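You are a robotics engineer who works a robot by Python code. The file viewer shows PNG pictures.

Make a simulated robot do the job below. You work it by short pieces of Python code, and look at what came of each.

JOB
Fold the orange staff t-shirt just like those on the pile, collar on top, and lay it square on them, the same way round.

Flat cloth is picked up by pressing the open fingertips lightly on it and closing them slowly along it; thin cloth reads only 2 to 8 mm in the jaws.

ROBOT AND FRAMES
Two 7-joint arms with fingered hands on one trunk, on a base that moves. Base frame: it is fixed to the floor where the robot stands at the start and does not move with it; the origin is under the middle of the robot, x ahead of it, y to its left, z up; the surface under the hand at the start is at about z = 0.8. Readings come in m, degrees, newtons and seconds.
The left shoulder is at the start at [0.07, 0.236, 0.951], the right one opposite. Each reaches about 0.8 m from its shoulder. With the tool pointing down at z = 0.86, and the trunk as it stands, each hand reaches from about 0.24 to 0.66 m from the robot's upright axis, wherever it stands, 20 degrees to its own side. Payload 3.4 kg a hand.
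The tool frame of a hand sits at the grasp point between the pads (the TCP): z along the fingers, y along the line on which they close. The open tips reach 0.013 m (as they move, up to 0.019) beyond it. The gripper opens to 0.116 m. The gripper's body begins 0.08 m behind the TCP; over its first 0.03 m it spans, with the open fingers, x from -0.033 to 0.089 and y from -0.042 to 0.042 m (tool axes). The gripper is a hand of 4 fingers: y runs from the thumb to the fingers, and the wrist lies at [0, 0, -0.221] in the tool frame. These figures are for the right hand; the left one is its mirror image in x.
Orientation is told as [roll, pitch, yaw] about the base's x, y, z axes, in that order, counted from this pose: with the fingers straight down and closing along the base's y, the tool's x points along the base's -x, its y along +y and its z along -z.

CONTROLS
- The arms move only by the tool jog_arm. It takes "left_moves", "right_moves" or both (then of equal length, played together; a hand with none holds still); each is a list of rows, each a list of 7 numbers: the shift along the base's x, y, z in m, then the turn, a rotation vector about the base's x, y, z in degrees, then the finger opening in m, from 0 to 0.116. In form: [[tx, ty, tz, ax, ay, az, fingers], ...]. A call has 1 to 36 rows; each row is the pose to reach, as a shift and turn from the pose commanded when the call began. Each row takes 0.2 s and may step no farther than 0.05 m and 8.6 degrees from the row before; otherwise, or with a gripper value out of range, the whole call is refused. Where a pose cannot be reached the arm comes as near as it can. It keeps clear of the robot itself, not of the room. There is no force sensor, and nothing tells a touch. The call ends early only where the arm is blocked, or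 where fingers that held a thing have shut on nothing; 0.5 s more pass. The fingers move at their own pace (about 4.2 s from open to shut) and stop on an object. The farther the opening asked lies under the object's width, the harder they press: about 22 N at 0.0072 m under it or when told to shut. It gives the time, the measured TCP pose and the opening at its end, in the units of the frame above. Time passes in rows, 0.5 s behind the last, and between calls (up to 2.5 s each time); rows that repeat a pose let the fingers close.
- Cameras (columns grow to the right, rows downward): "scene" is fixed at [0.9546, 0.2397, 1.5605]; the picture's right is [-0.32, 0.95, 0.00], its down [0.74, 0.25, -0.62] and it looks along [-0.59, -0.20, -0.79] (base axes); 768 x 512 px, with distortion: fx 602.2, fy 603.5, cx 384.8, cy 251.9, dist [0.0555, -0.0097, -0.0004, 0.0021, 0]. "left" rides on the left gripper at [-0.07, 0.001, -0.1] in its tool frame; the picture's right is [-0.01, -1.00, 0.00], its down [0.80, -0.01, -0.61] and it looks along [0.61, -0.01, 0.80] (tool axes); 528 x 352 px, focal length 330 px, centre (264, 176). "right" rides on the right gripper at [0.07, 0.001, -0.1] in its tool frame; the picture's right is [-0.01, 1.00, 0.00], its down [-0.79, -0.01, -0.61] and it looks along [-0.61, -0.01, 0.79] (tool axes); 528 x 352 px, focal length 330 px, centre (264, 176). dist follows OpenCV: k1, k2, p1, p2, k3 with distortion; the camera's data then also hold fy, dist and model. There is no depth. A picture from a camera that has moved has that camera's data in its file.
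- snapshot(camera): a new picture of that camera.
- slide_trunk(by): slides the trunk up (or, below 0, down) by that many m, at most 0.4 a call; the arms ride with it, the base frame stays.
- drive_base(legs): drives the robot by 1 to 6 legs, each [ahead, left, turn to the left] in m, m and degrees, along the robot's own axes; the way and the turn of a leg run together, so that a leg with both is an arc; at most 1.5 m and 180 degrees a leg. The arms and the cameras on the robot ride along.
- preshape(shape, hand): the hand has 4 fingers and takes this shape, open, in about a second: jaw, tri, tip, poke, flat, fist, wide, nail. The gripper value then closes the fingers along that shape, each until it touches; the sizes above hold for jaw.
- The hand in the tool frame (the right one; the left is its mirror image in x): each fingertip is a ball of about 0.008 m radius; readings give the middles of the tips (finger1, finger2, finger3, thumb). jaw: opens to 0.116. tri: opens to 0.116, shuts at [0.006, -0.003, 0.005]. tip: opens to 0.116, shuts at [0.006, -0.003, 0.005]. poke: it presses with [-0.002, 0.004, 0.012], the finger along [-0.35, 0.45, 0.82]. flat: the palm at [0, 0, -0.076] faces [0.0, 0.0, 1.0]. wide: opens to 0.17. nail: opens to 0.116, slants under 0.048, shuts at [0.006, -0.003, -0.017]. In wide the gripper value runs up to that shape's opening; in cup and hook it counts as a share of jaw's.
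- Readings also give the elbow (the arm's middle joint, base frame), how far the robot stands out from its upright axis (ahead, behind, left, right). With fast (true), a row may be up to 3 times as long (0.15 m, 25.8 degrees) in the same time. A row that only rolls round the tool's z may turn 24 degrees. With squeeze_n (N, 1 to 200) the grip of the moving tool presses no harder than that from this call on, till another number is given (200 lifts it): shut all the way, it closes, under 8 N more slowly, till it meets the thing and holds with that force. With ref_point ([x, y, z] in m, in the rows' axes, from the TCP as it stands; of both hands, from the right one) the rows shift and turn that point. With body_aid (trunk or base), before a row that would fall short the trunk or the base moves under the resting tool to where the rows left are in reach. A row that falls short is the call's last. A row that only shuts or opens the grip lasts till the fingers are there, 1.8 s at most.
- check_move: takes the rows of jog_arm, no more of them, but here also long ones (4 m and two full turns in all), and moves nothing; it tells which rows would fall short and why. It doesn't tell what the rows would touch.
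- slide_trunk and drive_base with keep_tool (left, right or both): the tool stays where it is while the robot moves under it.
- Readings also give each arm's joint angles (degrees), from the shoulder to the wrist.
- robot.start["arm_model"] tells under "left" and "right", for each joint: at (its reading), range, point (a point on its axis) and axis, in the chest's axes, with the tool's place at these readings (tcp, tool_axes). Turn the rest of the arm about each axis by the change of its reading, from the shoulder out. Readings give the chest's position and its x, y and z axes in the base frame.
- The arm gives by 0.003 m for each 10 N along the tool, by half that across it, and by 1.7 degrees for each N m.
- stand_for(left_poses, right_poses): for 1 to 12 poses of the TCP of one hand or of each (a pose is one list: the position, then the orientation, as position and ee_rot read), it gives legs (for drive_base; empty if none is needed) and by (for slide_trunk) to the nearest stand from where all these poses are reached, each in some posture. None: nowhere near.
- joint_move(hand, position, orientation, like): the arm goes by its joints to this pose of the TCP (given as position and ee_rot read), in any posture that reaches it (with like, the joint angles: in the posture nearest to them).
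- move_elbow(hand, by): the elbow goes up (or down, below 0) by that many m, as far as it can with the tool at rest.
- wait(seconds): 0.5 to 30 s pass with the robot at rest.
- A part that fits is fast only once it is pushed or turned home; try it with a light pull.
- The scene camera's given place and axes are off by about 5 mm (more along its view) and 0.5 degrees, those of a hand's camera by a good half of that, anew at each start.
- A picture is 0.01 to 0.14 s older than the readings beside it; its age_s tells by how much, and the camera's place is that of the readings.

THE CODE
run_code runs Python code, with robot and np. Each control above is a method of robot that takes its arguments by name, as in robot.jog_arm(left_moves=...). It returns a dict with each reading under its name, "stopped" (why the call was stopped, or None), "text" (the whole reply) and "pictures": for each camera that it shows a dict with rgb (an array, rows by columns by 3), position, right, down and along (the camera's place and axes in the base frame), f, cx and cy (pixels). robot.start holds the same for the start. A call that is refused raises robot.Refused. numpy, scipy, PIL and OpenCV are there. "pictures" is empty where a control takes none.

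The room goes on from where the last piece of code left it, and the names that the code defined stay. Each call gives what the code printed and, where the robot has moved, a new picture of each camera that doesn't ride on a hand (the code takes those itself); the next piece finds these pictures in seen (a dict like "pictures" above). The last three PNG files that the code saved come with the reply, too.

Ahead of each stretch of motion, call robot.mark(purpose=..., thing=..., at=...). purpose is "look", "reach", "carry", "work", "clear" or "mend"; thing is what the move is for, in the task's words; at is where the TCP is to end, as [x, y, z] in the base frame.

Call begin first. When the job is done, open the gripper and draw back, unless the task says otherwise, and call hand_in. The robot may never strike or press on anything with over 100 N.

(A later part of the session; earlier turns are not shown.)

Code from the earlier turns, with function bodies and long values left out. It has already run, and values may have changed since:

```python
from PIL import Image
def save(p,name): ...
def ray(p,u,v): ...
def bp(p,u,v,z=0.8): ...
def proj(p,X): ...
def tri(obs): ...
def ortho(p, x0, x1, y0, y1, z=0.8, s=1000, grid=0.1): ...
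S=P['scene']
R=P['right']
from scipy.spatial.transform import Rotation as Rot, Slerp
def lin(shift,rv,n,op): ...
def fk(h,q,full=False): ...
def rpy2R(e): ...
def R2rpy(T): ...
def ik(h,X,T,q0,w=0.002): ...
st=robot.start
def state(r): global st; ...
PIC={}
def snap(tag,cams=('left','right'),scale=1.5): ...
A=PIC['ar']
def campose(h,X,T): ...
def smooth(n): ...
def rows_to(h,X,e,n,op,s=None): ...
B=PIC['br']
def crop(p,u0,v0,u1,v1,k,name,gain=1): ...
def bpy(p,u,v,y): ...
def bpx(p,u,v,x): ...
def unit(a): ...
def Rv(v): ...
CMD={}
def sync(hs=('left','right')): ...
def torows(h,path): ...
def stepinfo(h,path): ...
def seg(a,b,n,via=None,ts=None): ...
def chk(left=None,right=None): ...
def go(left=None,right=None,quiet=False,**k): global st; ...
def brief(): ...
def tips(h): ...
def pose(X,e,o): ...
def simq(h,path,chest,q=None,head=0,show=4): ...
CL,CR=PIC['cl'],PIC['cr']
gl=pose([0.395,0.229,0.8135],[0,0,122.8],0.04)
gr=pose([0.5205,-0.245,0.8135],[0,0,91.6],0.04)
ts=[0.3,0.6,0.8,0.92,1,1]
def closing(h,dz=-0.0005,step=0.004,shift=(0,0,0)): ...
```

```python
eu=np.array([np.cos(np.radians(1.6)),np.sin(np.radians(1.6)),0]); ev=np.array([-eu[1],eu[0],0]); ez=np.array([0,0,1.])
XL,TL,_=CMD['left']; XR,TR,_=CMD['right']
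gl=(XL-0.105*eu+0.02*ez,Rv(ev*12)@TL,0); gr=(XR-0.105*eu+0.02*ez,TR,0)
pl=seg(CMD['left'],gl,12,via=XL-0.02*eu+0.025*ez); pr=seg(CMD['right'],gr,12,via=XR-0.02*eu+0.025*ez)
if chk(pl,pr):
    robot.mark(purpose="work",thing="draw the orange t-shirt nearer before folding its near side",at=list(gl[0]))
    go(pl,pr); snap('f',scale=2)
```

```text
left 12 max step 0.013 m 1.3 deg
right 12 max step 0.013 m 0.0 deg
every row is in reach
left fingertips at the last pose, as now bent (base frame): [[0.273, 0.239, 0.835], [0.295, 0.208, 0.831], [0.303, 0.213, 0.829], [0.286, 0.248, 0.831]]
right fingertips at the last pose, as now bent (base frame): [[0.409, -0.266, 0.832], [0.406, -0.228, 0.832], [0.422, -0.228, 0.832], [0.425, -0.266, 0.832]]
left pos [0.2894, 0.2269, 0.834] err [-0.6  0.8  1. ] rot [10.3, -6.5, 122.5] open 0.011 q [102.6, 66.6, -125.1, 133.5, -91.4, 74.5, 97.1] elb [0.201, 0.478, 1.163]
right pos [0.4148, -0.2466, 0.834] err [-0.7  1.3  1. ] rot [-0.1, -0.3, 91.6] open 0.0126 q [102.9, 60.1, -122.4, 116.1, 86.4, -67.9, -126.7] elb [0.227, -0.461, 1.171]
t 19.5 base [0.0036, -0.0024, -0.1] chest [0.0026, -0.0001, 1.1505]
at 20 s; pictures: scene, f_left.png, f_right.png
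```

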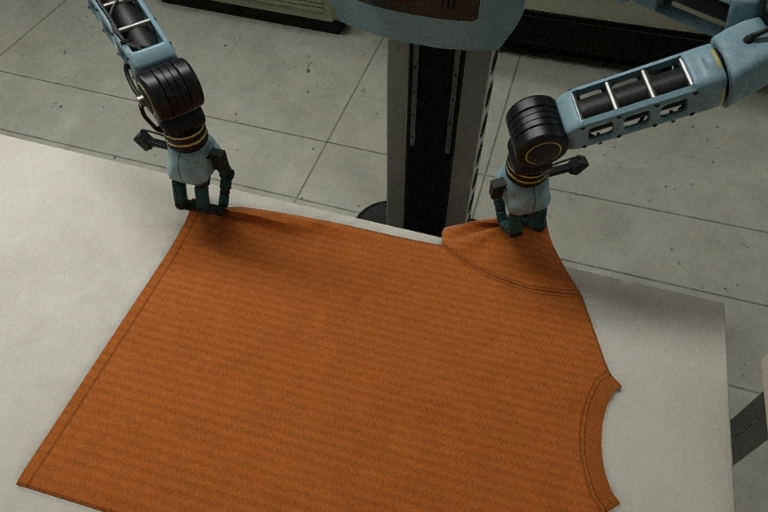

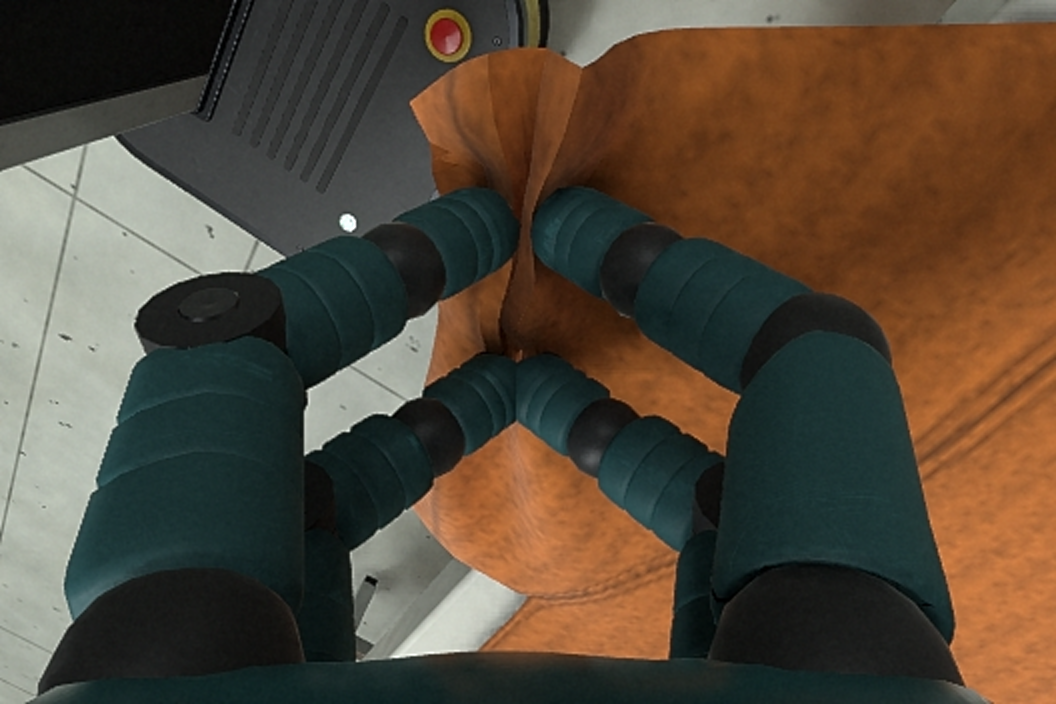

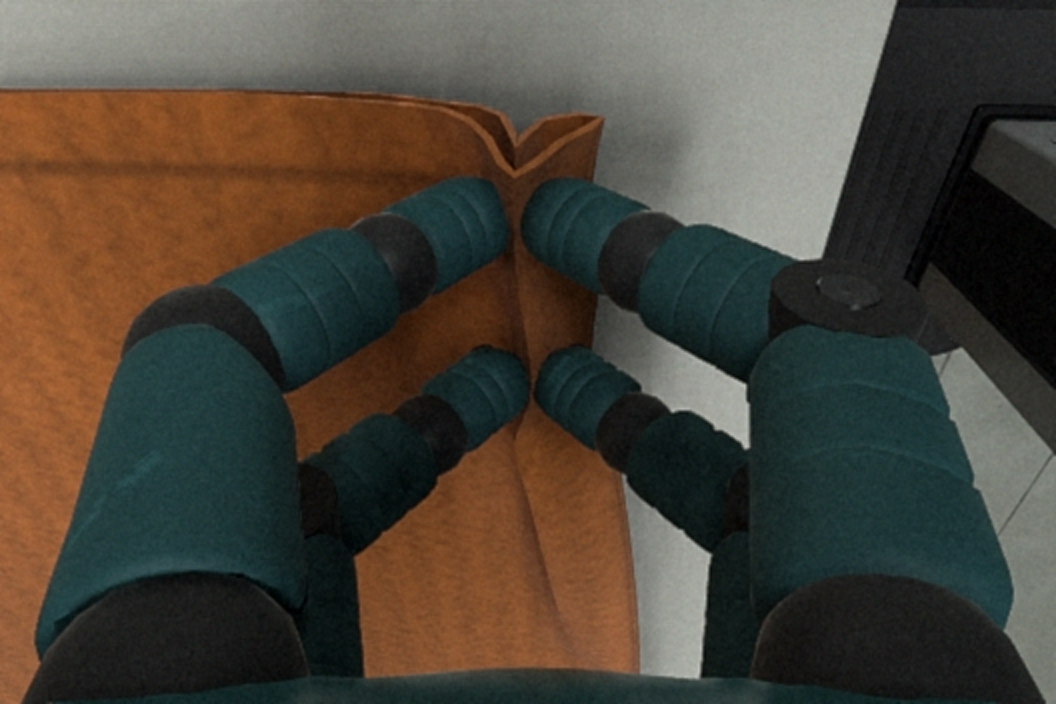

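```python
S3=seen['scene']
for n,uv in dict(farhem=(16.5,484.5),c1=(621.5,387),c2=(620,504),pit=(442,243),sh=(583,294),hemmid=(150,280)).items(): print(n,bp(S3,*uv,z=0.804))
Image.fromarray(ortho(S3,0.25,0.95,-0.4,0.55,z=0.804,s=1100,grid=0.05)).save('o1.png')
# pile outline
for z in (0.835,0.845):
    print(z,[bp(B,*uv,z=z)[:2].round(3) for uv in [(313,22),(130,144),(239,226),(398,162),(367,42.5),(406.5,122.5)]])
FL=PIC['fl']
for uv in [(185,290),(170,310),(150,230),(215,300)]: print(bp(FL,*uv,z=0.03))
```

```text
farhem [ 0.8691 -0.2584  0.804 ]
c1 [0.5072 0.4251 0.804 ]
c2 [0.6613 0.4353 0.804 ]
pit [0.3427 0.1317 0.804 ]
sh [0.3709 0.3582 0.804 ]
hemmid [ 0.5561 -0.2742  0.804 ]
0.835 [array([ 0.679, -0.508]), array([ 0.72 , -0.826]), array([ 1.001, -0.802]), array([ 0.959, -0.47 ]), array([ 0.732, -0.461]), array([ 0.879, -0.443])]
0.845 [array([ 0.675, -0.507]), array([ 0.714, -0.816]), array([ 0.988, -0.793]), array([ 0.947, -0.471]), array([ 0.725, -0.462]), array([ 0.869, -0.444])]
[ 0.5021 -0.9657  0.03  ]
[ 0.512  -1.1472  0.03  ]
[ 0.2356 -0.7567  0.03  ]
[ 0.6328 -0.9206  0.03  ]
at 20 s; pictures: o1.png
```

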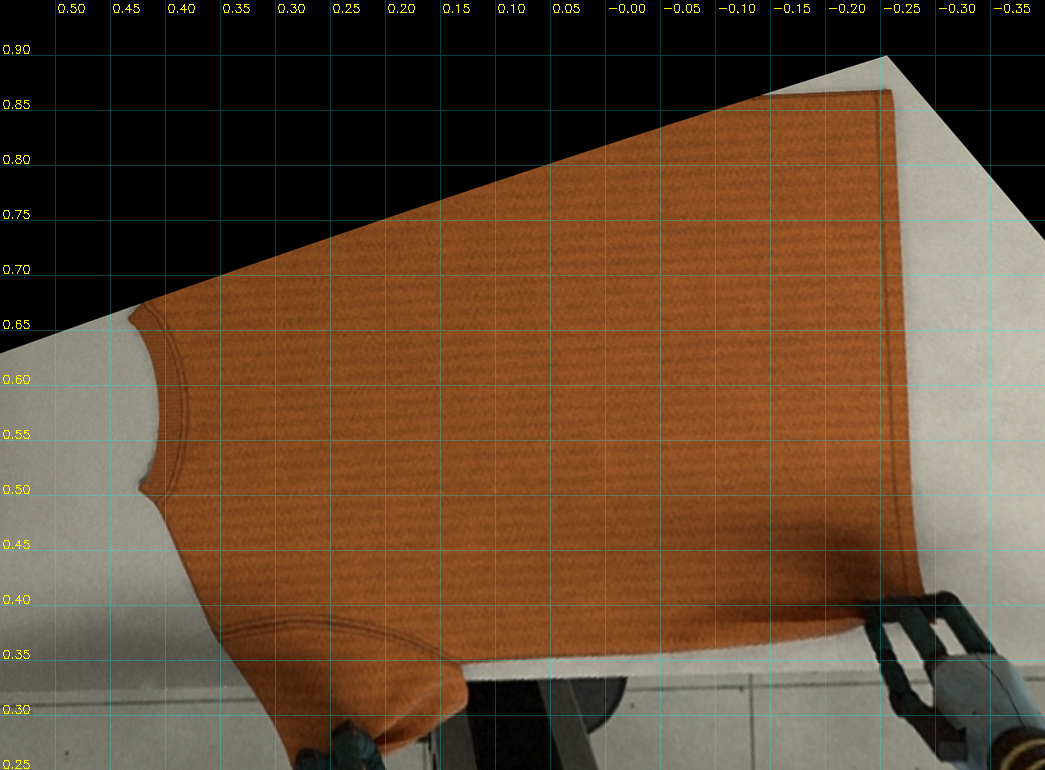

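```python
print(robot.stand_for(left_poses=[[1.06,0.25,0.82,0,0,90]],right_poses=[[1.06,-0.24,0.82,0,0,90]])['text'])
print(robot.stand_for(left_poses=[[0.92,0.26,0.815,0,0,62]],right_poses=[[0.83,-0.225,0.815,0,0,93]])['text'])
def setframe(o,a):
    global O,eu,ev,ANG
    O=np.array([o[0],o[1],0.]);ANG=a; a=np.radians(a); eu=np.array([np.cos(a),np.sin(a),0]); ev=np.array([-eu[1],eu[0],0])
def W(u,v,z): return O+u*eu+v*ev+z*ez
def UV(X): d=np.array(X)-O; return np.array([d@eu,d@ev,d[2]])
setframe((0.621,-0.271),3.1)
print(UV(CMD['left'][0]),UV(CMD['right'][0]))
def arc(a,b,ztop,ts):
    sl=Slerp([0,1],Rot.from_matrix([a[1],b[1]])); out=[]
    for t in ts:
        t=min(t,1); s=(1-np.cos(np.pi*t))/2
        X=a[0]+(b[0]-a[0])*s; X=X+ez*(ztop-(a[0][2]+b[0][2])/2)*np.sin(np.pi*t)
        out.append((X,sl(t).as_matrix(),a[2]))
    return out
aL,aR=CMD['left'],CMD['right']
bL=pose(W(0.030,0.514,0.829),[35,0,62],0); bR=pose(W(-0.082,0.035,0.828),[35,0,93.1],0)
t1=smooth(12)*0.52; t2=0.52+smooth(14)*0.48
pl1,pr1=arc(aL,bL,0.955,t1),arc(aR,bR,0.866,t1); pl2,pr2=arc(aL,bL,0.955,t2),arc(aR,bR,0.866,t2)
chk(pl1,pr1)
ch=np.array(st['chest position'])
for h,p1,p2 in (('left',pl1,pl2),('right',pr1,pr2)):
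    q=simq(h,p1,ch)
    for b in (0.05,0.1,0.15,0.2): q=simq(h,p1[-1:],ch+[b,0,0],q,show=0)
    print('after drive',q.round()); simq(h,p2,ch+[0.2,0,0],q)
```

```text
legs: None
by: None
legs: [[0.375, -0.075, 0.0]]
by: -0.1
[-0.3036  0.5142  0.833 ] [-0.2039  0.0341  0.833 ]
left 12 max step 0.027 m 3.6 deg
right 12 max step 0.009 m 2.0 deg
every row is in reach
left fingertips at the last pose, as now bent (base frame): [[0.459, 0.255, 0.958], [0.461, 0.217, 0.954], [0.47, 0.218, 0.95], [0.474, 0.256, 0.95]]
right fingertips at the last pose, as now bent (base frame): [[0.474, -0.262, 0.867], [0.47, -0.224, 0.867], [0.485, -0.224, 0.862], [0.489, -0.261, 0.862]]
left 3 [ 108.   64. -119.  129.  -78.   83.   84.] 0.000 0.0 elbow [0.21 0.47 1.18]
left 7 [ 109.   51. -113.  105.  -66.   95.   61.] 0.000 0.0 elbow [0.26 0.43 1.2 ]
left 11 [ 104.   36. -112.   77.  -65.  103.   40.] 0.000 0.0 elbow [0.3  0.38 1.2 ]
after drive [ 113.   65. -113.  132.  -65.   98.   66.]
left 3 [ 109.   56. -113.  117.  -66.   99.   53.] 0.000 0.0 elbow [0.44 0.45 1.2 ]
left 7 [ 101.   43. -114.   95.  -69.  100.   33.] 0.000 0.0 elbow [0.49 0.4  1.18]
left 11 [  92.   33. -116.   80.  -73.   99.   18.] 0.000 0.0 elbow [0.51 0.36 1.15]
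left 13 [  90.   31. -117.   77.  -74.   98.   15.] 0.000 0.0 elbow [0.52 0.35 1.14]
right 3 [ 103.   56. -120.  110.   95.  -73. -132.] 0.000 0.0 elbow [ 0.24 -0.45  1.18]
right 7 [ 101.   47. -117.   94.  105.  -81. -141.] 0.000 0.0 elbow [ 0.27 -0.42  1.18]
right 11 [  98.   39. -116.   78.  111.  -86. -148.] 0.000 0.0 elbow [ 0.3  -0.39  1.17]
after drive [ 105.   69. -122.  132.   98.  -83. -123.]
right 3 [ 104.   63. -121.  124.  103.  -84. -127.] 0.000 0.0 elbow [ 0.41 -0.47  1.17]
right 7 [  99.   55. -121.  111.  109.  -85. -133.] 0.000 0.0 elbow [ 0.45 -0.45  1.17]
right 11 [  95.   49. -121.  102.  113.  -87. -138.] 0.000 0.0 elbow [ 0.47 -0.43  1.15]
right 13 [  94.   48. -121.   99.  113.  -88. -139.] 0.000 0.0 elbow [ 0.47 -0.42  1.15]
at 20 s; pictures: scene
```

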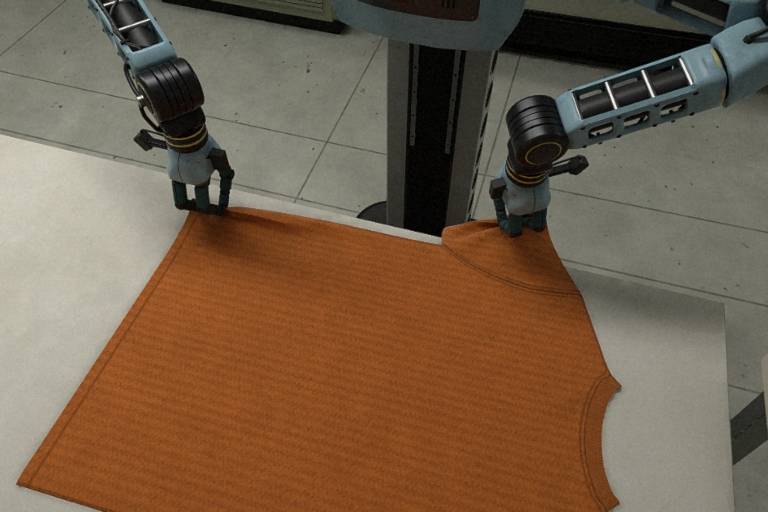

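```python
robot.mark(purpose="work",thing="fold the near side of the orange t-shirt over its back",at=list(bL[0]))
go(pl1,pr1)
snap('g',('scene',))
if st['left_opening']>0.004 and st['right_opening']>0.004:
    st=robot.drive_base(legs=[[0.2,0,0]],keep_tool='both'); print(st['stopped']); brief()
    snap('g',scale=1.5)
```

```text
left pos [0.4658, 0.2363, 0.955] err [-1.3  0.8  0.4] rot [24.3, -6.3, 90.5] open 0.0109 q [104.6, 36.9, -111.0, 78.4, -65.5, 103.3, 40.4] elb [0.3, 0.379, 1.2]
right pos [0.4787, -0.2429, 0.8674] err [-1.5  1.1  1.6] rot [18.0, 0.2, 92.4] open 0.0122 q [97.7, 40.1, -114.5, 80.2, 109.5, -86.9, -147.0] elb [0.295, -0.392, 1.169]
t 22.7 base [0.0036, -0.0024, -0.1] chest [0.0038, -0.0, 1.1504]
None
left pos [0.4797, 0.2322, 0.9552] err [12.6 -3.3  0.6] rot [24.1, -6.2, 89.8] open 0.0109 q [114.2, 65.6, -114.3, 132.7, -64.9, 97.6, 66.3] elb [0.416, 0.471, 1.196]
right pos [0.4878, -0.2471, 0.8674] err [ 7.6 -3.1  1.6] rot [18.0, 0.1, 91.6] open 0.0122 q [104.6, 70.1, -121.0, 132.8, 97.3, -83.5, -122.8] elb [0.392, -0.488, 1.166]
t 27.9 base [0.2123, -0.0012, -0.4] chest [0.2134, -0.001, 1.1509]
at 28 s; pictures: scene, g_scene.png, g_left.png, g_right.png
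```

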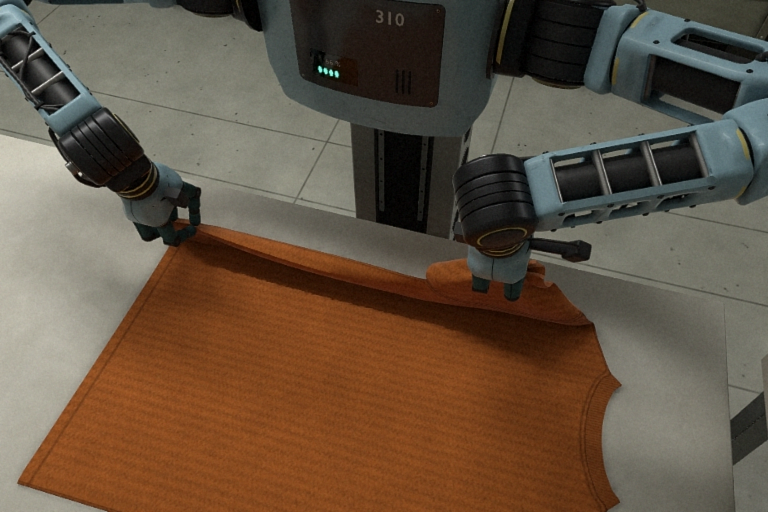

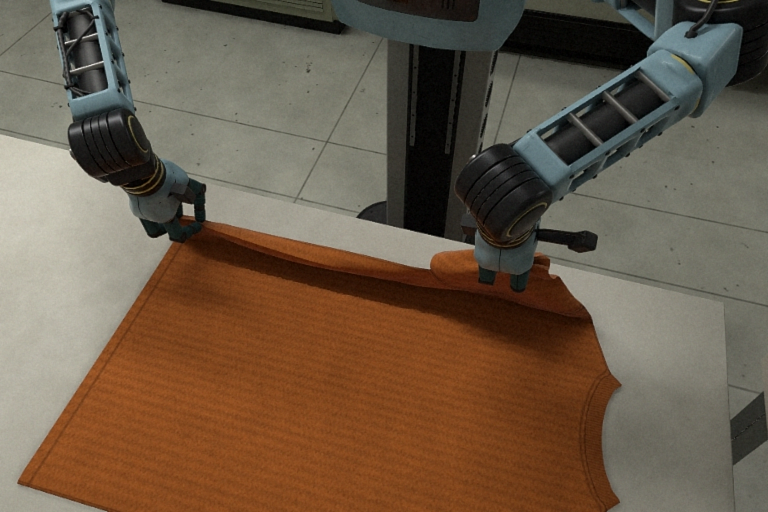

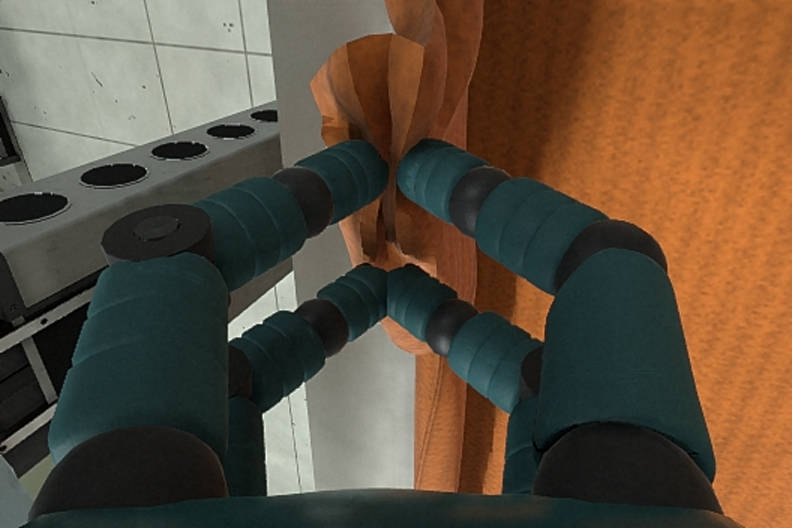

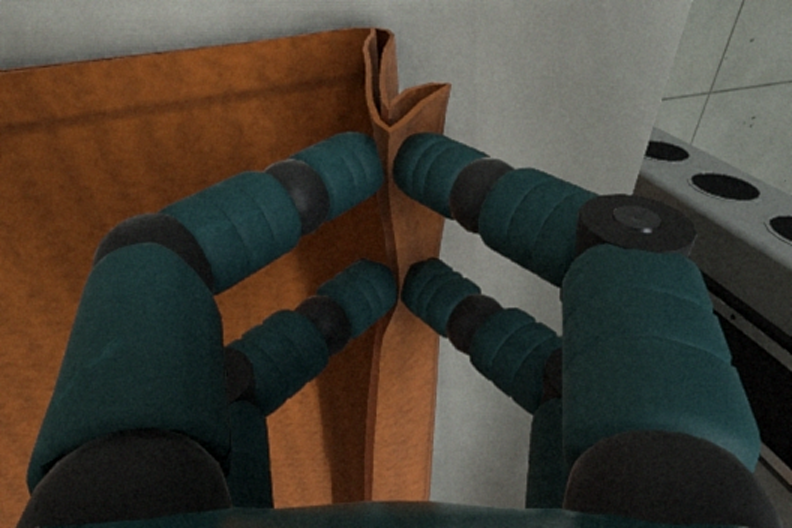

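```python
sync()
pl2,pr2=arc(aL,bL,0.955,0.56+smooth(13)*0.44),arc(aR,bR,0.866,0.58+smooth(13)*0.42)
if chk(pl2,pr2):
    go(pl2,pr2); snap('h',scale=1.5)
    Image.fromarray(ortho(robot.snapshot(camera='scene')['pictures']['scene'],0.25,0.95,-0.4,0.55,z=0.808,s=1100,grid=0.05)).save('o1.png')
```

```text
left 13 max step 0.020 m 3.0 deg
right 13 max step 0.009 m 3.0 deg
every row is in reach
left fingertips at the last pose, as now bent (base frame): [[0.626, 0.264, 0.831], [0.61, 0.229, 0.831], [0.618, 0.226, 0.825], [0.638, 0.258, 0.82]]
right fingertips at the last pose, as now bent (base frame): [[0.532, -0.26, 0.83], [0.529, -0.222, 0.83], [0.542, -0.221, 0.821], [0.546, -0.259, 0.82]]
left pos [0.6237, 0.2438, 0.8287] err [ 0.5 -0.1 -0.3] rot [35.2, -0.1, 62.1] open 0.0109 q [91.5, 34.1, -117.8, 82.1, -73.8, 97.0, 17.2] elb [0.526, 0.364, 1.144]
right pos [0.5374, -0.2403, 0.8276] err [ 0.2  0.2 -0.4] rot [34.9, -0.2, 93.0] open 0.0122 q [92.9, 49.6, -118.8, 102.4, 111.8, -87.9, -137.0] elb [0.474, -0.432, 1.147]
t 31.4 base [0.2123, -0.0012, -0.4] chest [0.2151, -0.0013, 1.151]
at 31 s; pictures: scene, h_left.png, h_right.png, o1.png
```

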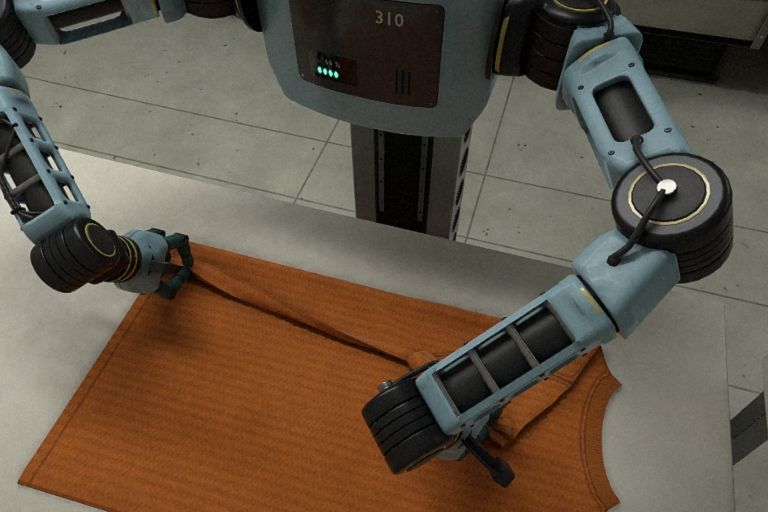

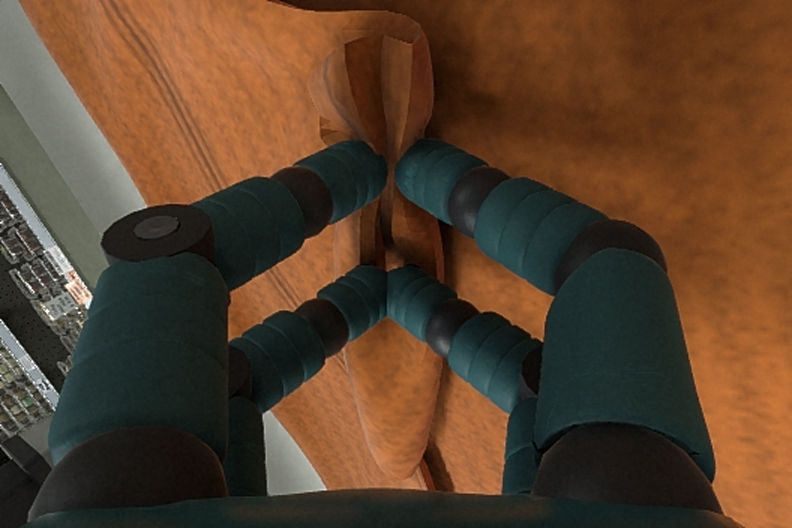

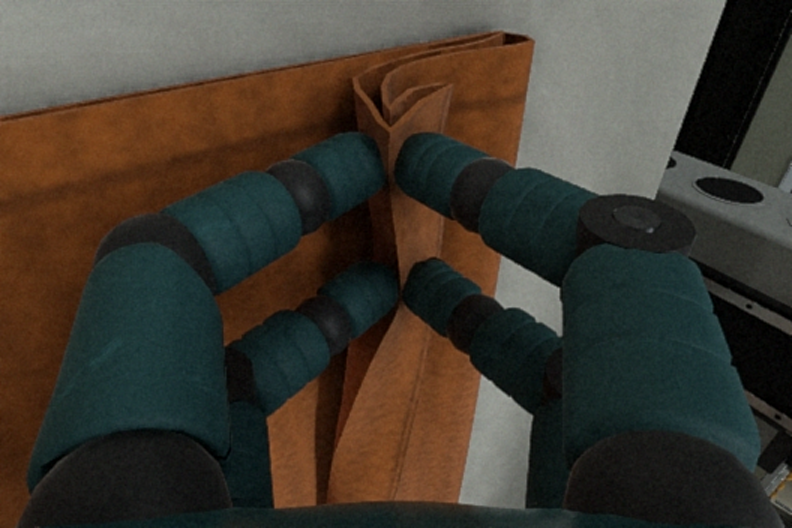

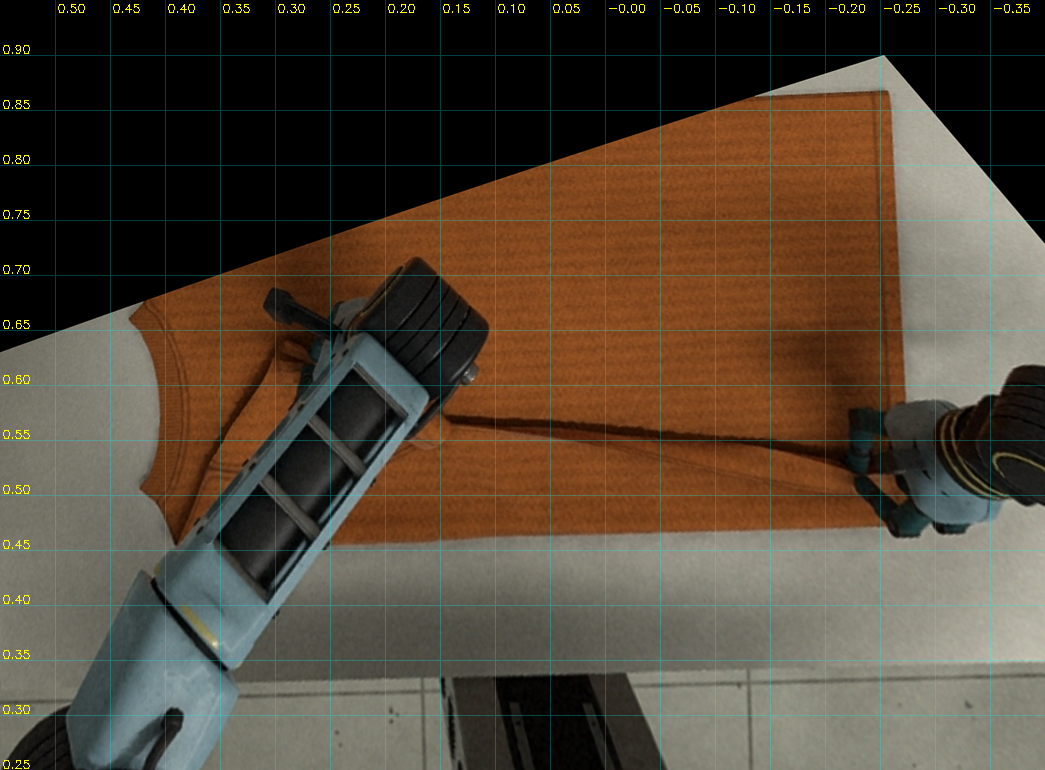

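```python
cp=campose('right',[0,0,0],np.eye(3))
for n,uv in dict(tip=(370,212),dist=(305,262),mid=(112,368),tip2=(682,208),dist2=(750,257),mid2=(950,325)).items(): print(n,bpx(cp,uv[0]/2,uv[1]/2,0.019))
for n,uv in dict(tip=(470,218),dist=(395,262),mid=(205,350)).items(): print('closed',n,bpx(cp,uv[0]/2,uv[1]/2,0.019))
HR,HL=PIC['hr'],PIC['hl']
for uv in [(533,40),(495,270),(461,500)]: print('fold R',UV(bp(HR,uv[0]/1.5,uv[1]/1.5,0.805)))
for uv in [(0,5),(140,215),(270,410),(325,492)]: print('fold L',UV(bp(HL,uv[0]/1.5,uv[1]/1.5,0.807)))
S4=seen['scene']
for n,uv in dict(f1=(195,242),f2=(350,281),f3=(498,318),f4=(602,348),farhem=(18,483),c1=(621.5,385),c2=(620,503)).items(): print(n,UV(bp(S4,*uv,z=0.807 if n[0]=='f' and n!='farhem' else 0.804)))
crop(S4,100,200,400,400,4,'c1.png',1.3); crop(S4,380,290,660,512,4,'c2.png',1.3)
```

```text
tip [ 0.019  -0.0274  0.0077]
dist [ 0.019  -0.0342 -0.0099]
mid [ 0.019  -0.0512 -0.0361]
tip2 [0.019  0.0279 0.0083]
dist2 [ 0.019   0.0352 -0.0094]
mid2 [ 0.019   0.0568 -0.0281]
closed tip [ 0.019  -0.0095  0.005 ]
closed dist [ 0.019  -0.0201 -0.0101]
closed mid [ 0.019  -0.041  -0.0325]
fold R [-0.1469  0.0027  0.805 ]
fold R [-0.1448  0.0876  0.805 ]
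fold R [-0.144   0.2679  0.805 ]
fold L [-0.1607  0.6579  0.807 ]
fold L [-0.1523  0.5477  0.807 ]
fold L [-0.1426  0.4207  0.807 ]
fold L [-0.1374  0.3582  0.807 ]
f1 [-0.1496  0.0339  0.807 ]
f2 [-0.1426  0.2972  0.807 ]
f3 [-0.1373  0.5257  0.807 ]
f4 [-0.1276  0.6728  0.807 ]
farhem [ 0.2465 -0.0002  0.804 ]
c1 [-0.079   0.7011  0.804 ]
c2 [0.0773 0.703  0.804 ]
at 31 s; pictures: c1.png, c2.png
```

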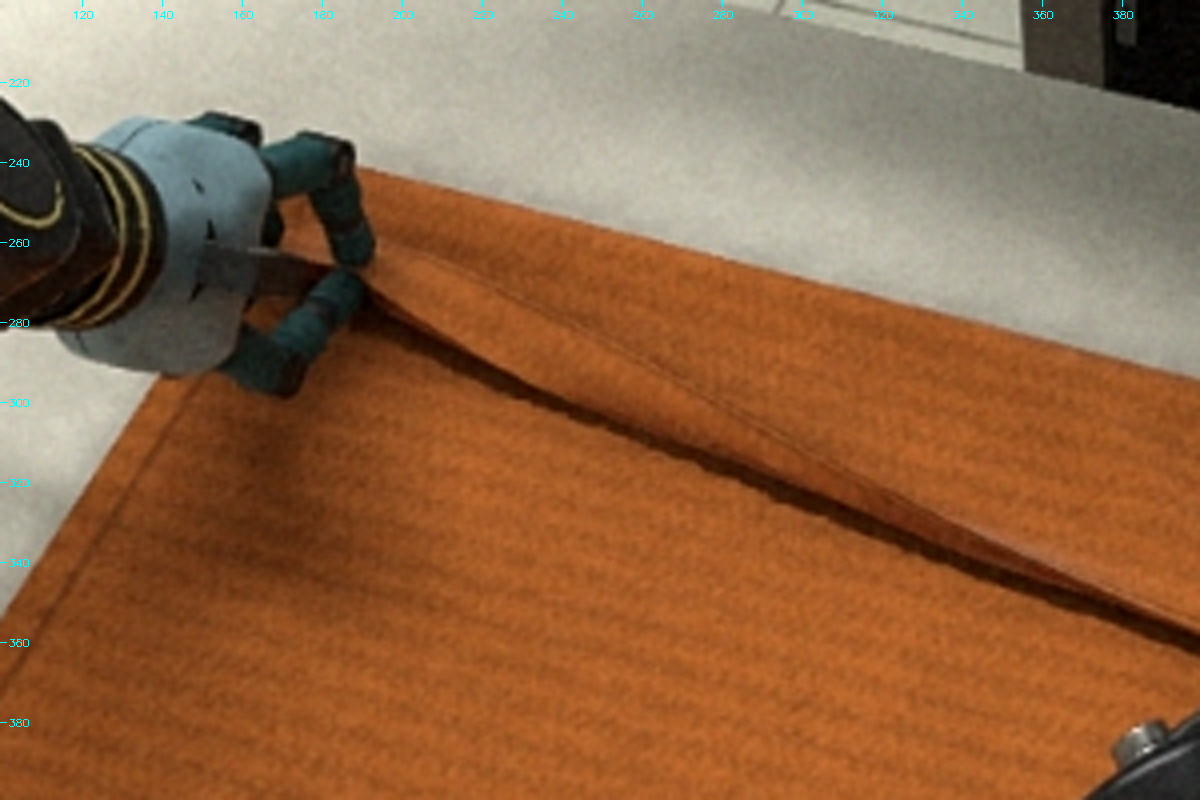

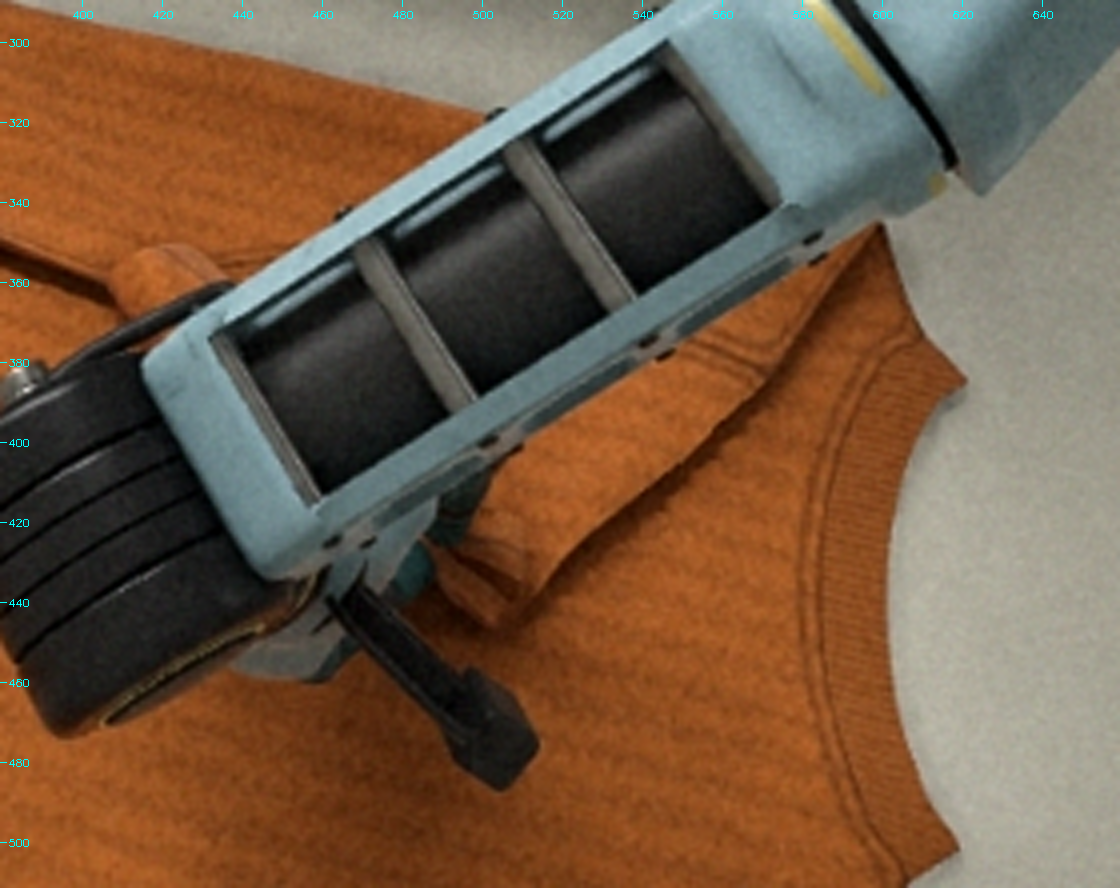

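```python
cL=pose(W(0.030,0.517,0.837),[55,0,62],0); cR=pose(W(-0.064,0.035,0.836),[55,0,93.1],0)
dirL=Rv([0,0,62])@np.array([0,-1,0.]); dirR=eu
def release(c,d,n=6,op=0.036,fw=0.012,up=0.007):
    out=[(c[0]+d*fw*i/n+ez*up*i/n,c[1],max(op*i/n,0.016 if i>0 else 0)) for i in range(1,n+1)]
    return out
pl=seg(CMD['left'],cL,5)+release(cL,dirL); pr=seg(CMD['right'],cR,5)+release(cR,dirR)
pl+=seg(pl[-1],(pl[-1][0]+dirL*0.05+ez*0.02,pl[-1][1],0.04),5,via=pl[-1][0]+dirL*0.035); pr+=seg(pr[-1],(pr[-1][0]+dirR*0.05+ez*0.02,pr[-1][1],0.04),5,via=pr[-1][0]+dirR*0.035)
if chk(pl,pr):
    robot.mark(purpose="clear",thing="let go of the near side of the orange t-shirt",at=list(pl[-1][0]))
    go(pl,pr); snap('i',scale=1.5)
```

```text
left 16 max step 0.014 m 5.2 deg
right 16 max step 0.014 m 5.2 deg
left hand would fall short: row 15, 16 (row 15: joint 3, 6 at its end (1 is at the shoulder); short by 0.013 m and 0.0 degrees; no clear posture reaches the last pose from here; it does with the base 0.1 m ahead and 0.0 to the left; it does with the tool turned by [-7.0, -13.0, 0.0] degrees about the base axes; with body_aid the robot looks for a place from which the rows are in reach)
left fingertips at the last pose, as now bent (base frame): [[0.681, 0.238, 0.868], [0.666, 0.203, 0.867], [0.671, 0.2, 0.859], [0.69, 0.233, 0.855]]
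right fingertips at the last pose, as now bent (base frame): [[0.613, -0.255, 0.867], [0.61, -0.217, 0.868], [0.619, -0.217, 0.856], [0.623, -0.255, 0.853]]
at 31 s; pictures: scene
```

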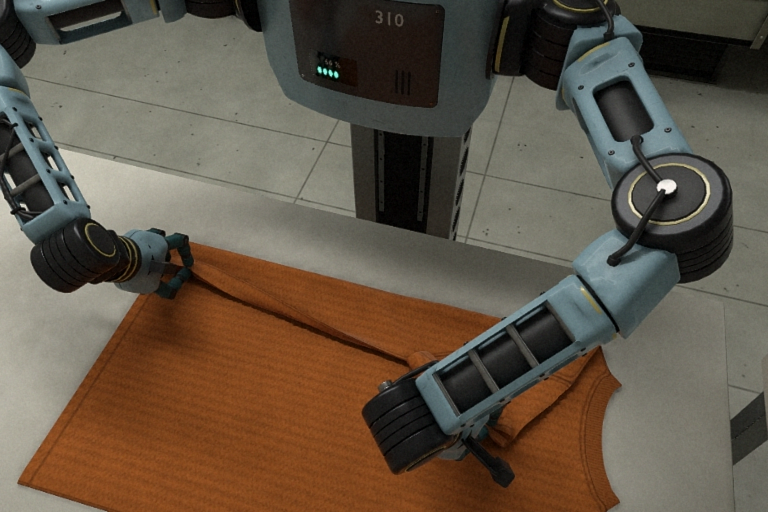

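```python
pl=seg(CMD['left'],cL,5)+release(cL,dirL); pr=seg(CMD['right'],cR,5)+release(cR,dirR)
pl+=seg(pl[-1],(pl[-1][0]+dirL*0.055+ez*0.015,rpy2R([28,0,62]),0.04),6,via=pl[-1][0]+dirL*0.04-ez*0.003); pr+=seg(pr[-1],(pr[-1][0]+dirR*0.055+ez*0.015,rpy2R([28,0,93.1]),0.04),6,via=pr[-1][0]+dirR*0.04-ez*0.003)
if chk(pl,pr):
    robot.mark(purpose="clear",thing="let go of the near side of the orange t-shirt",at=list(pl[-1][0]))
    go(pl,pr); snap('i',scale=1.5)
```

```text
left 17 max step 0.013 m 5.7 deg
right 17 max step 0.013 m 5.7 deg
every row is in reach
left fingertips at the last pose, as now bent (base frame): [[0.684, 0.236, 0.86], [0.669, 0.201, 0.86], [0.677, 0.197, 0.855], [0.698, 0.229, 0.853]]
right fingertips at the last pose, as now bent (base frame): [[0.616, -0.255, 0.859], [0.614, -0.217, 0.86], [0.627, -0.216, 0.852], [0.631, -0.254, 0.851]]
left pos [0.6821, 0.2161, 0.8582] err [-0.1  0.7 -0.8] rot [28.0, 0.0, 61.9] open 0.0382 q [96.4, 27.3, -118.5, 72.4, -69.8, 94.9, 12.5] elb [0.54, 0.335, 1.164]
right pos [0.6225, -0.2361, 0.8581] err [ 0.4 -0.2  0.1] rot [28.0, -0.1, 93.3] open 0.0374 q [97.2, 42.0, -116.8, 88.6, 113.9, -90.2, -143.2] elb [0.498, -0.404, 1.165]
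t 36.1 base [0.2123, -0.0012, -0.4] chest [0.2155, -0.0013, 1.1497]
at 36 s; pictures: scene, i_left.png, i_right.png
```

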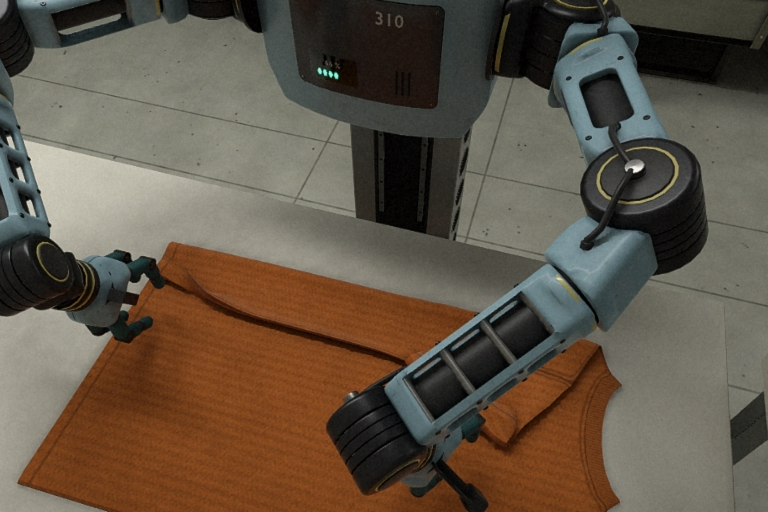

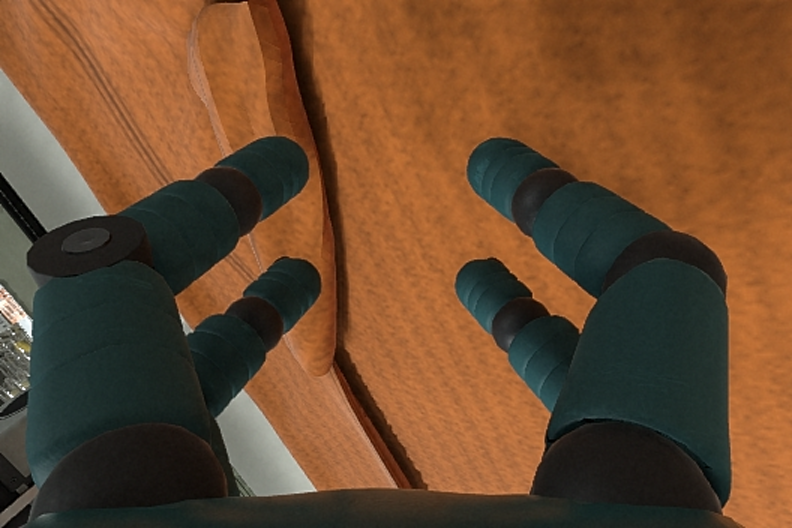

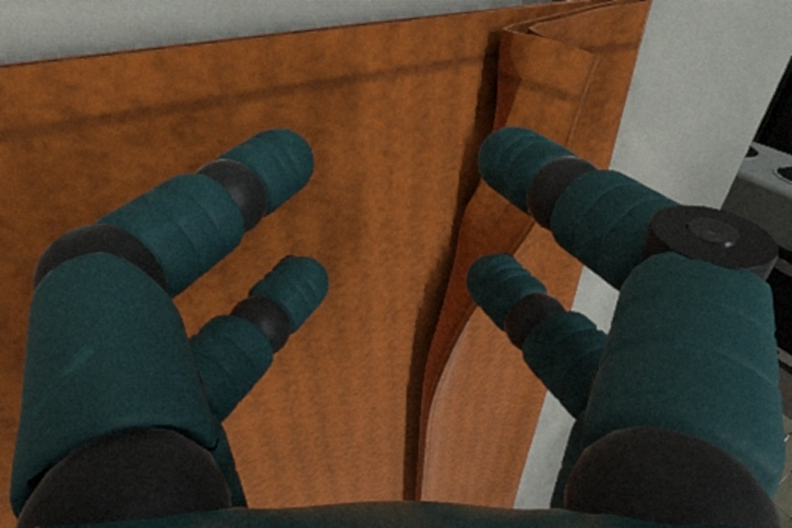

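```python
IR,IL=PIC['ir'],PIC['il']; S5=seen['scene']
crop(S5,130,220,330,350,6,'c1.png',1.4); crop(S5,440,330,630,480,6,'c2.png',1.4); crop(IR,260,0,460,200,5,'c3.png',1.6)
```

```text
at 36 s; pictures: c1.png, c2.png, c3.png
```

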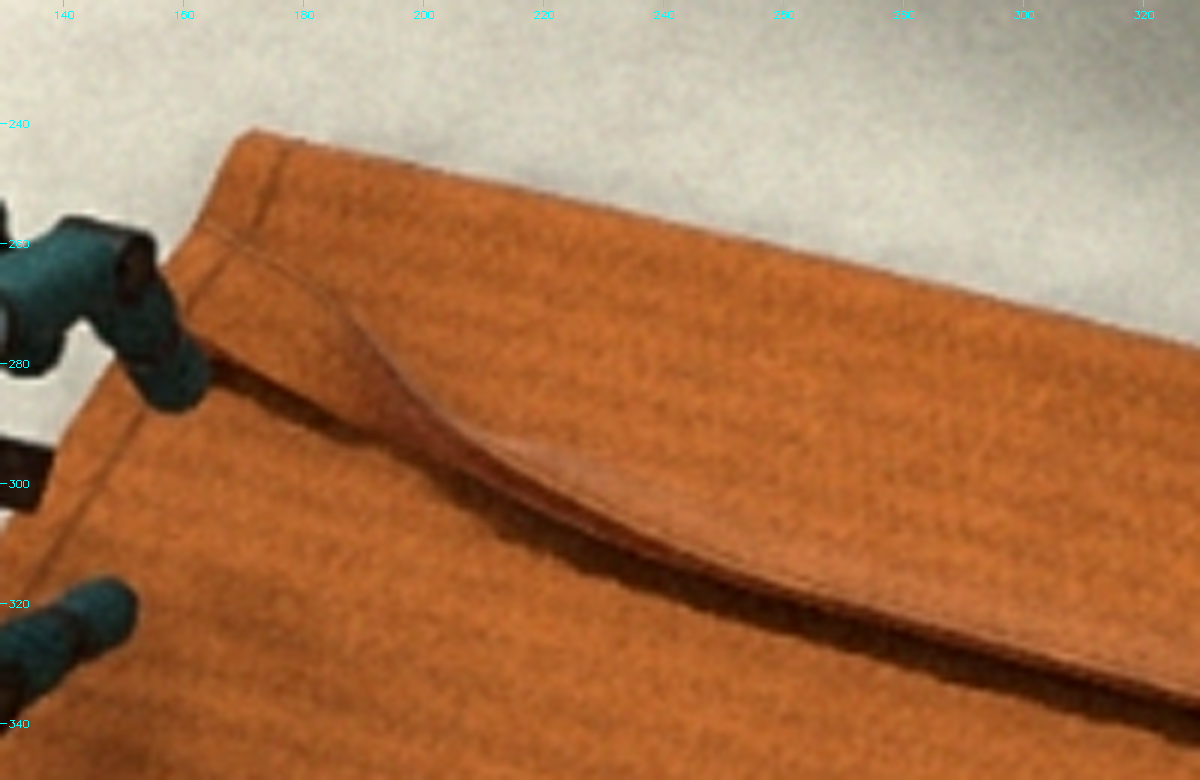

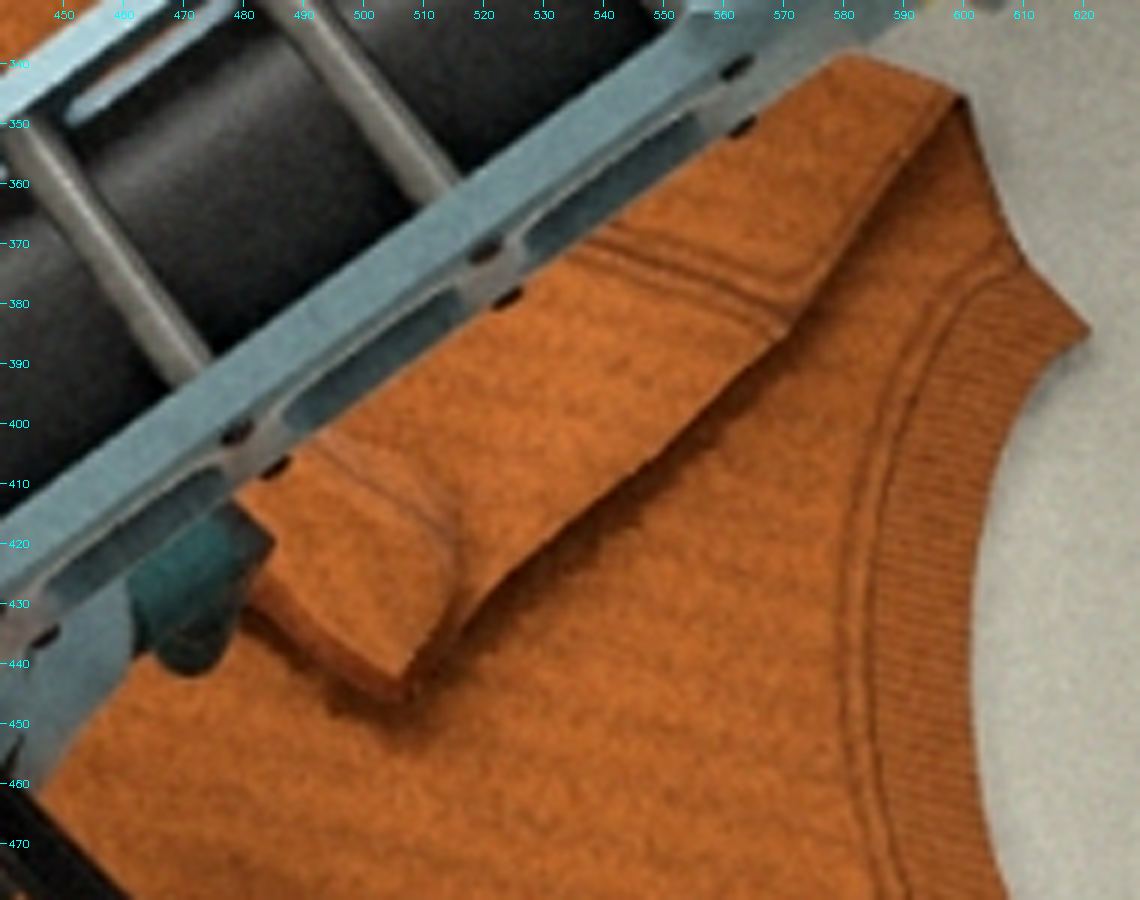

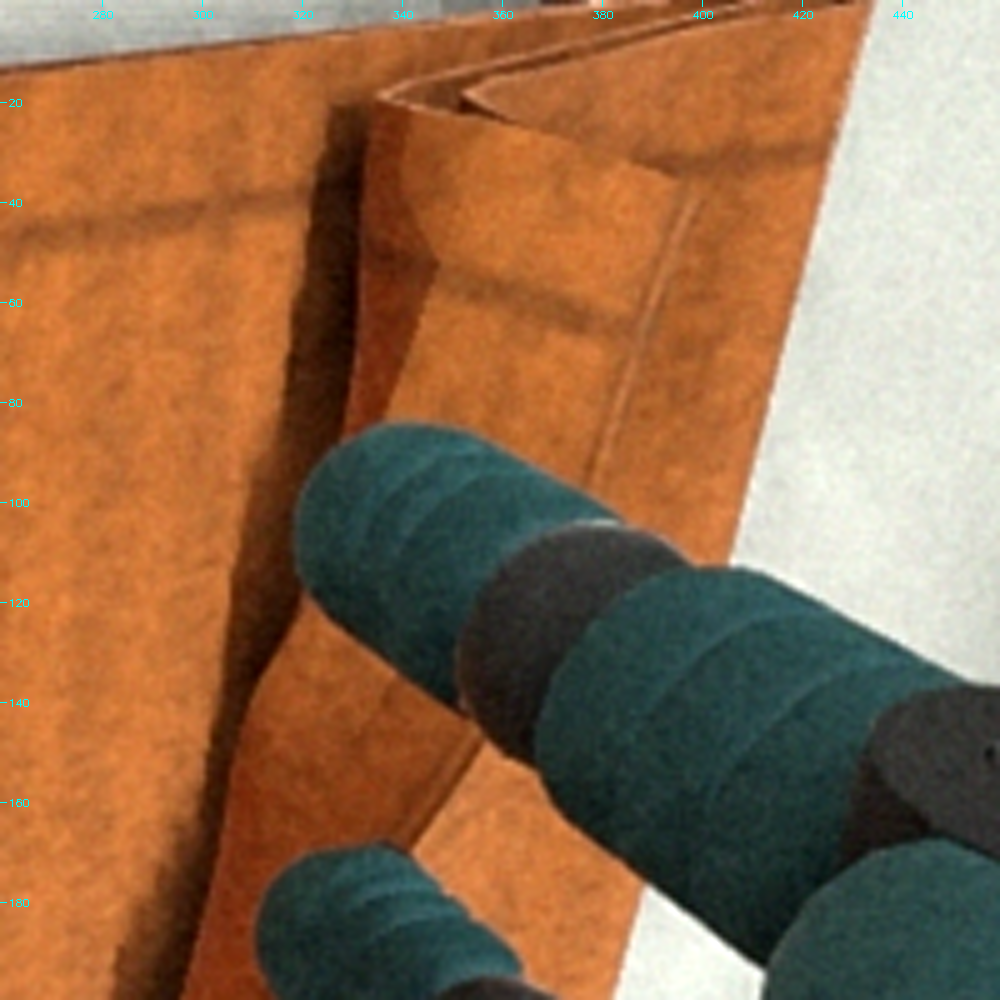

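```python
def tu(obs):
    X,e=tri(obs); return UV(X).round(4),[a.tolist() for a in e]
print('hem rim corner',tu([(IR,399,36),(S5,163.5,257)]))
print('hem rim seam',tu([(IR,391,66),(S5,169,260)]))
print('cuff crease corner',tu([(IL,248/1.5,2/1.5),(S5,506,442.5)]))
print('cuff rim corner',tu([(IL,191/1.5,35/1.5),(S5,515,423)]))
for z in (0.812,0.82,0.83):
    print(z,'hem crease',[UV(bp(IR,*uv,z))[:2].round(3) for uv in [(335,19),(328,85),(309,140),(283,260),(278,330)]])
    print(z,'cuff crease',[UV(bp(IL,uv[0]/1.5,uv[1]/1.5,z))[:2].round(3) for uv in [(275,0),(312,140),(336,280),(330,372)]])
    print(z,'cuff edge',[UV(bp(IL,uv[0]/1.5,uv[1]/1.5,z))[:2].round(3) for uv in [(191,40),(222,140),(255,260),(300,368)]])
for n,uv in dict(f0=(175,242),f1=(195,246),f2=(350,282),f3=(470,311),f4=(596,344)).items(): print(n,UV(bp(S5,*uv,z=0.81)))
for uv in [(433,0),(406,112),(380,215),(343,338)]: print('fold R',UV(bp(IR,uv[0],uv[1],0.807)))
for uv in [(0,70),(95,215),(250,400),(315,488)]: print('fold L',UV(bp(IL,uv[0]/1.5,uv[1]/1.5,0.81)))
crop(IL,60,0,300,330,3,'c3.png',1.1)
```

```text
hem rim corner (array([-0.0974,  0.0115,  0.8215]), [[4.4, -1.3], [0.2, 1.3]])
hem rim seam (array([-0.0918,  0.0249,  0.8257]), [[4.2, -1.0], [0.1, 1.3]])
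cuff crease corner (array([0.0452, 0.5597, 0.8142]), [[-1.6, -7.4], [-2.1, -1.6]])
cuff rim corner (array([0.0178, 0.5648, 0.8171]), [[-3.9, -11.1], [-3.7, -2.2]])
0.812 hem crease [array([-0.059,  0.002]), array([-0.06 ,  0.035]), array([-0.051,  0.066]), array([-0.036,  0.167]), array([-0.035,  0.268])]
0.812 cuff crease [array([0.052, 0.553]), array([0.037, 0.511]), array([0.01 , 0.455]), array([-0.031,  0.404])]
0.812 cuff edge [array([0.009, 0.56 ]), array([-0.006,  0.526]), array([-0.033,  0.474]), array([-0.052,  0.408])]
0.82 hem crease [array([-0.053, -0.   ]), array([-0.053,  0.03 ]), array([-0.045,  0.06 ]), array([-0.031,  0.155]), array([-0.03,  0.25])]
0.82 cuff crease [array([0.059, 0.551]), array([0.045, 0.512]), array([0.019, 0.459]), array([-0.02 ,  0.411])]
0.82 cuff edge [array([0.018, 0.558]), array([0.004, 0.526]), array([-0.021,  0.477]), array([-0.04 ,  0.415])]
0.83 hem crease [array([-0.045, -0.003]), array([-0.045,  0.025]), array([-0.037,  0.053]), array([-0.025,  0.14 ]), array([-0.023,  0.227])]
0.83 cuff crease [array([0.067, 0.549]), array([0.054, 0.512]), array([0.03 , 0.464]), array([-0.005,  0.42 ])]
0.83 cuff edge [array([0.03 , 0.555]), array([0.017, 0.525]), array([-0.006,  0.48 ]), array([-0.023,  0.423])]
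f0 [-0.1391  0.0052  0.81  ]
f1 [-0.1401  0.0395  0.81  ]
f2 [-0.1388  0.2985  0.81  ]
f3 [-0.1363  0.4843  0.81  ]
f4 [-0.1298  0.6638  0.81  ]
fold R [-0.1318  0.0003  0.807 ]
fold R [-0.1355  0.0703  0.807 ]
fold R [-0.1393  0.1711  0.807 ]
fold R [-0.136   0.3869  0.807 ]
fold L [-0.1322  0.6087  0.81  ]
fold L [-0.1454  0.5266  0.81  ]
fold L [-0.1267  0.3817  0.81  ]
fold L [-0.1267  0.2974  0.81  ]
at 36 s; pictures: c3.png
```

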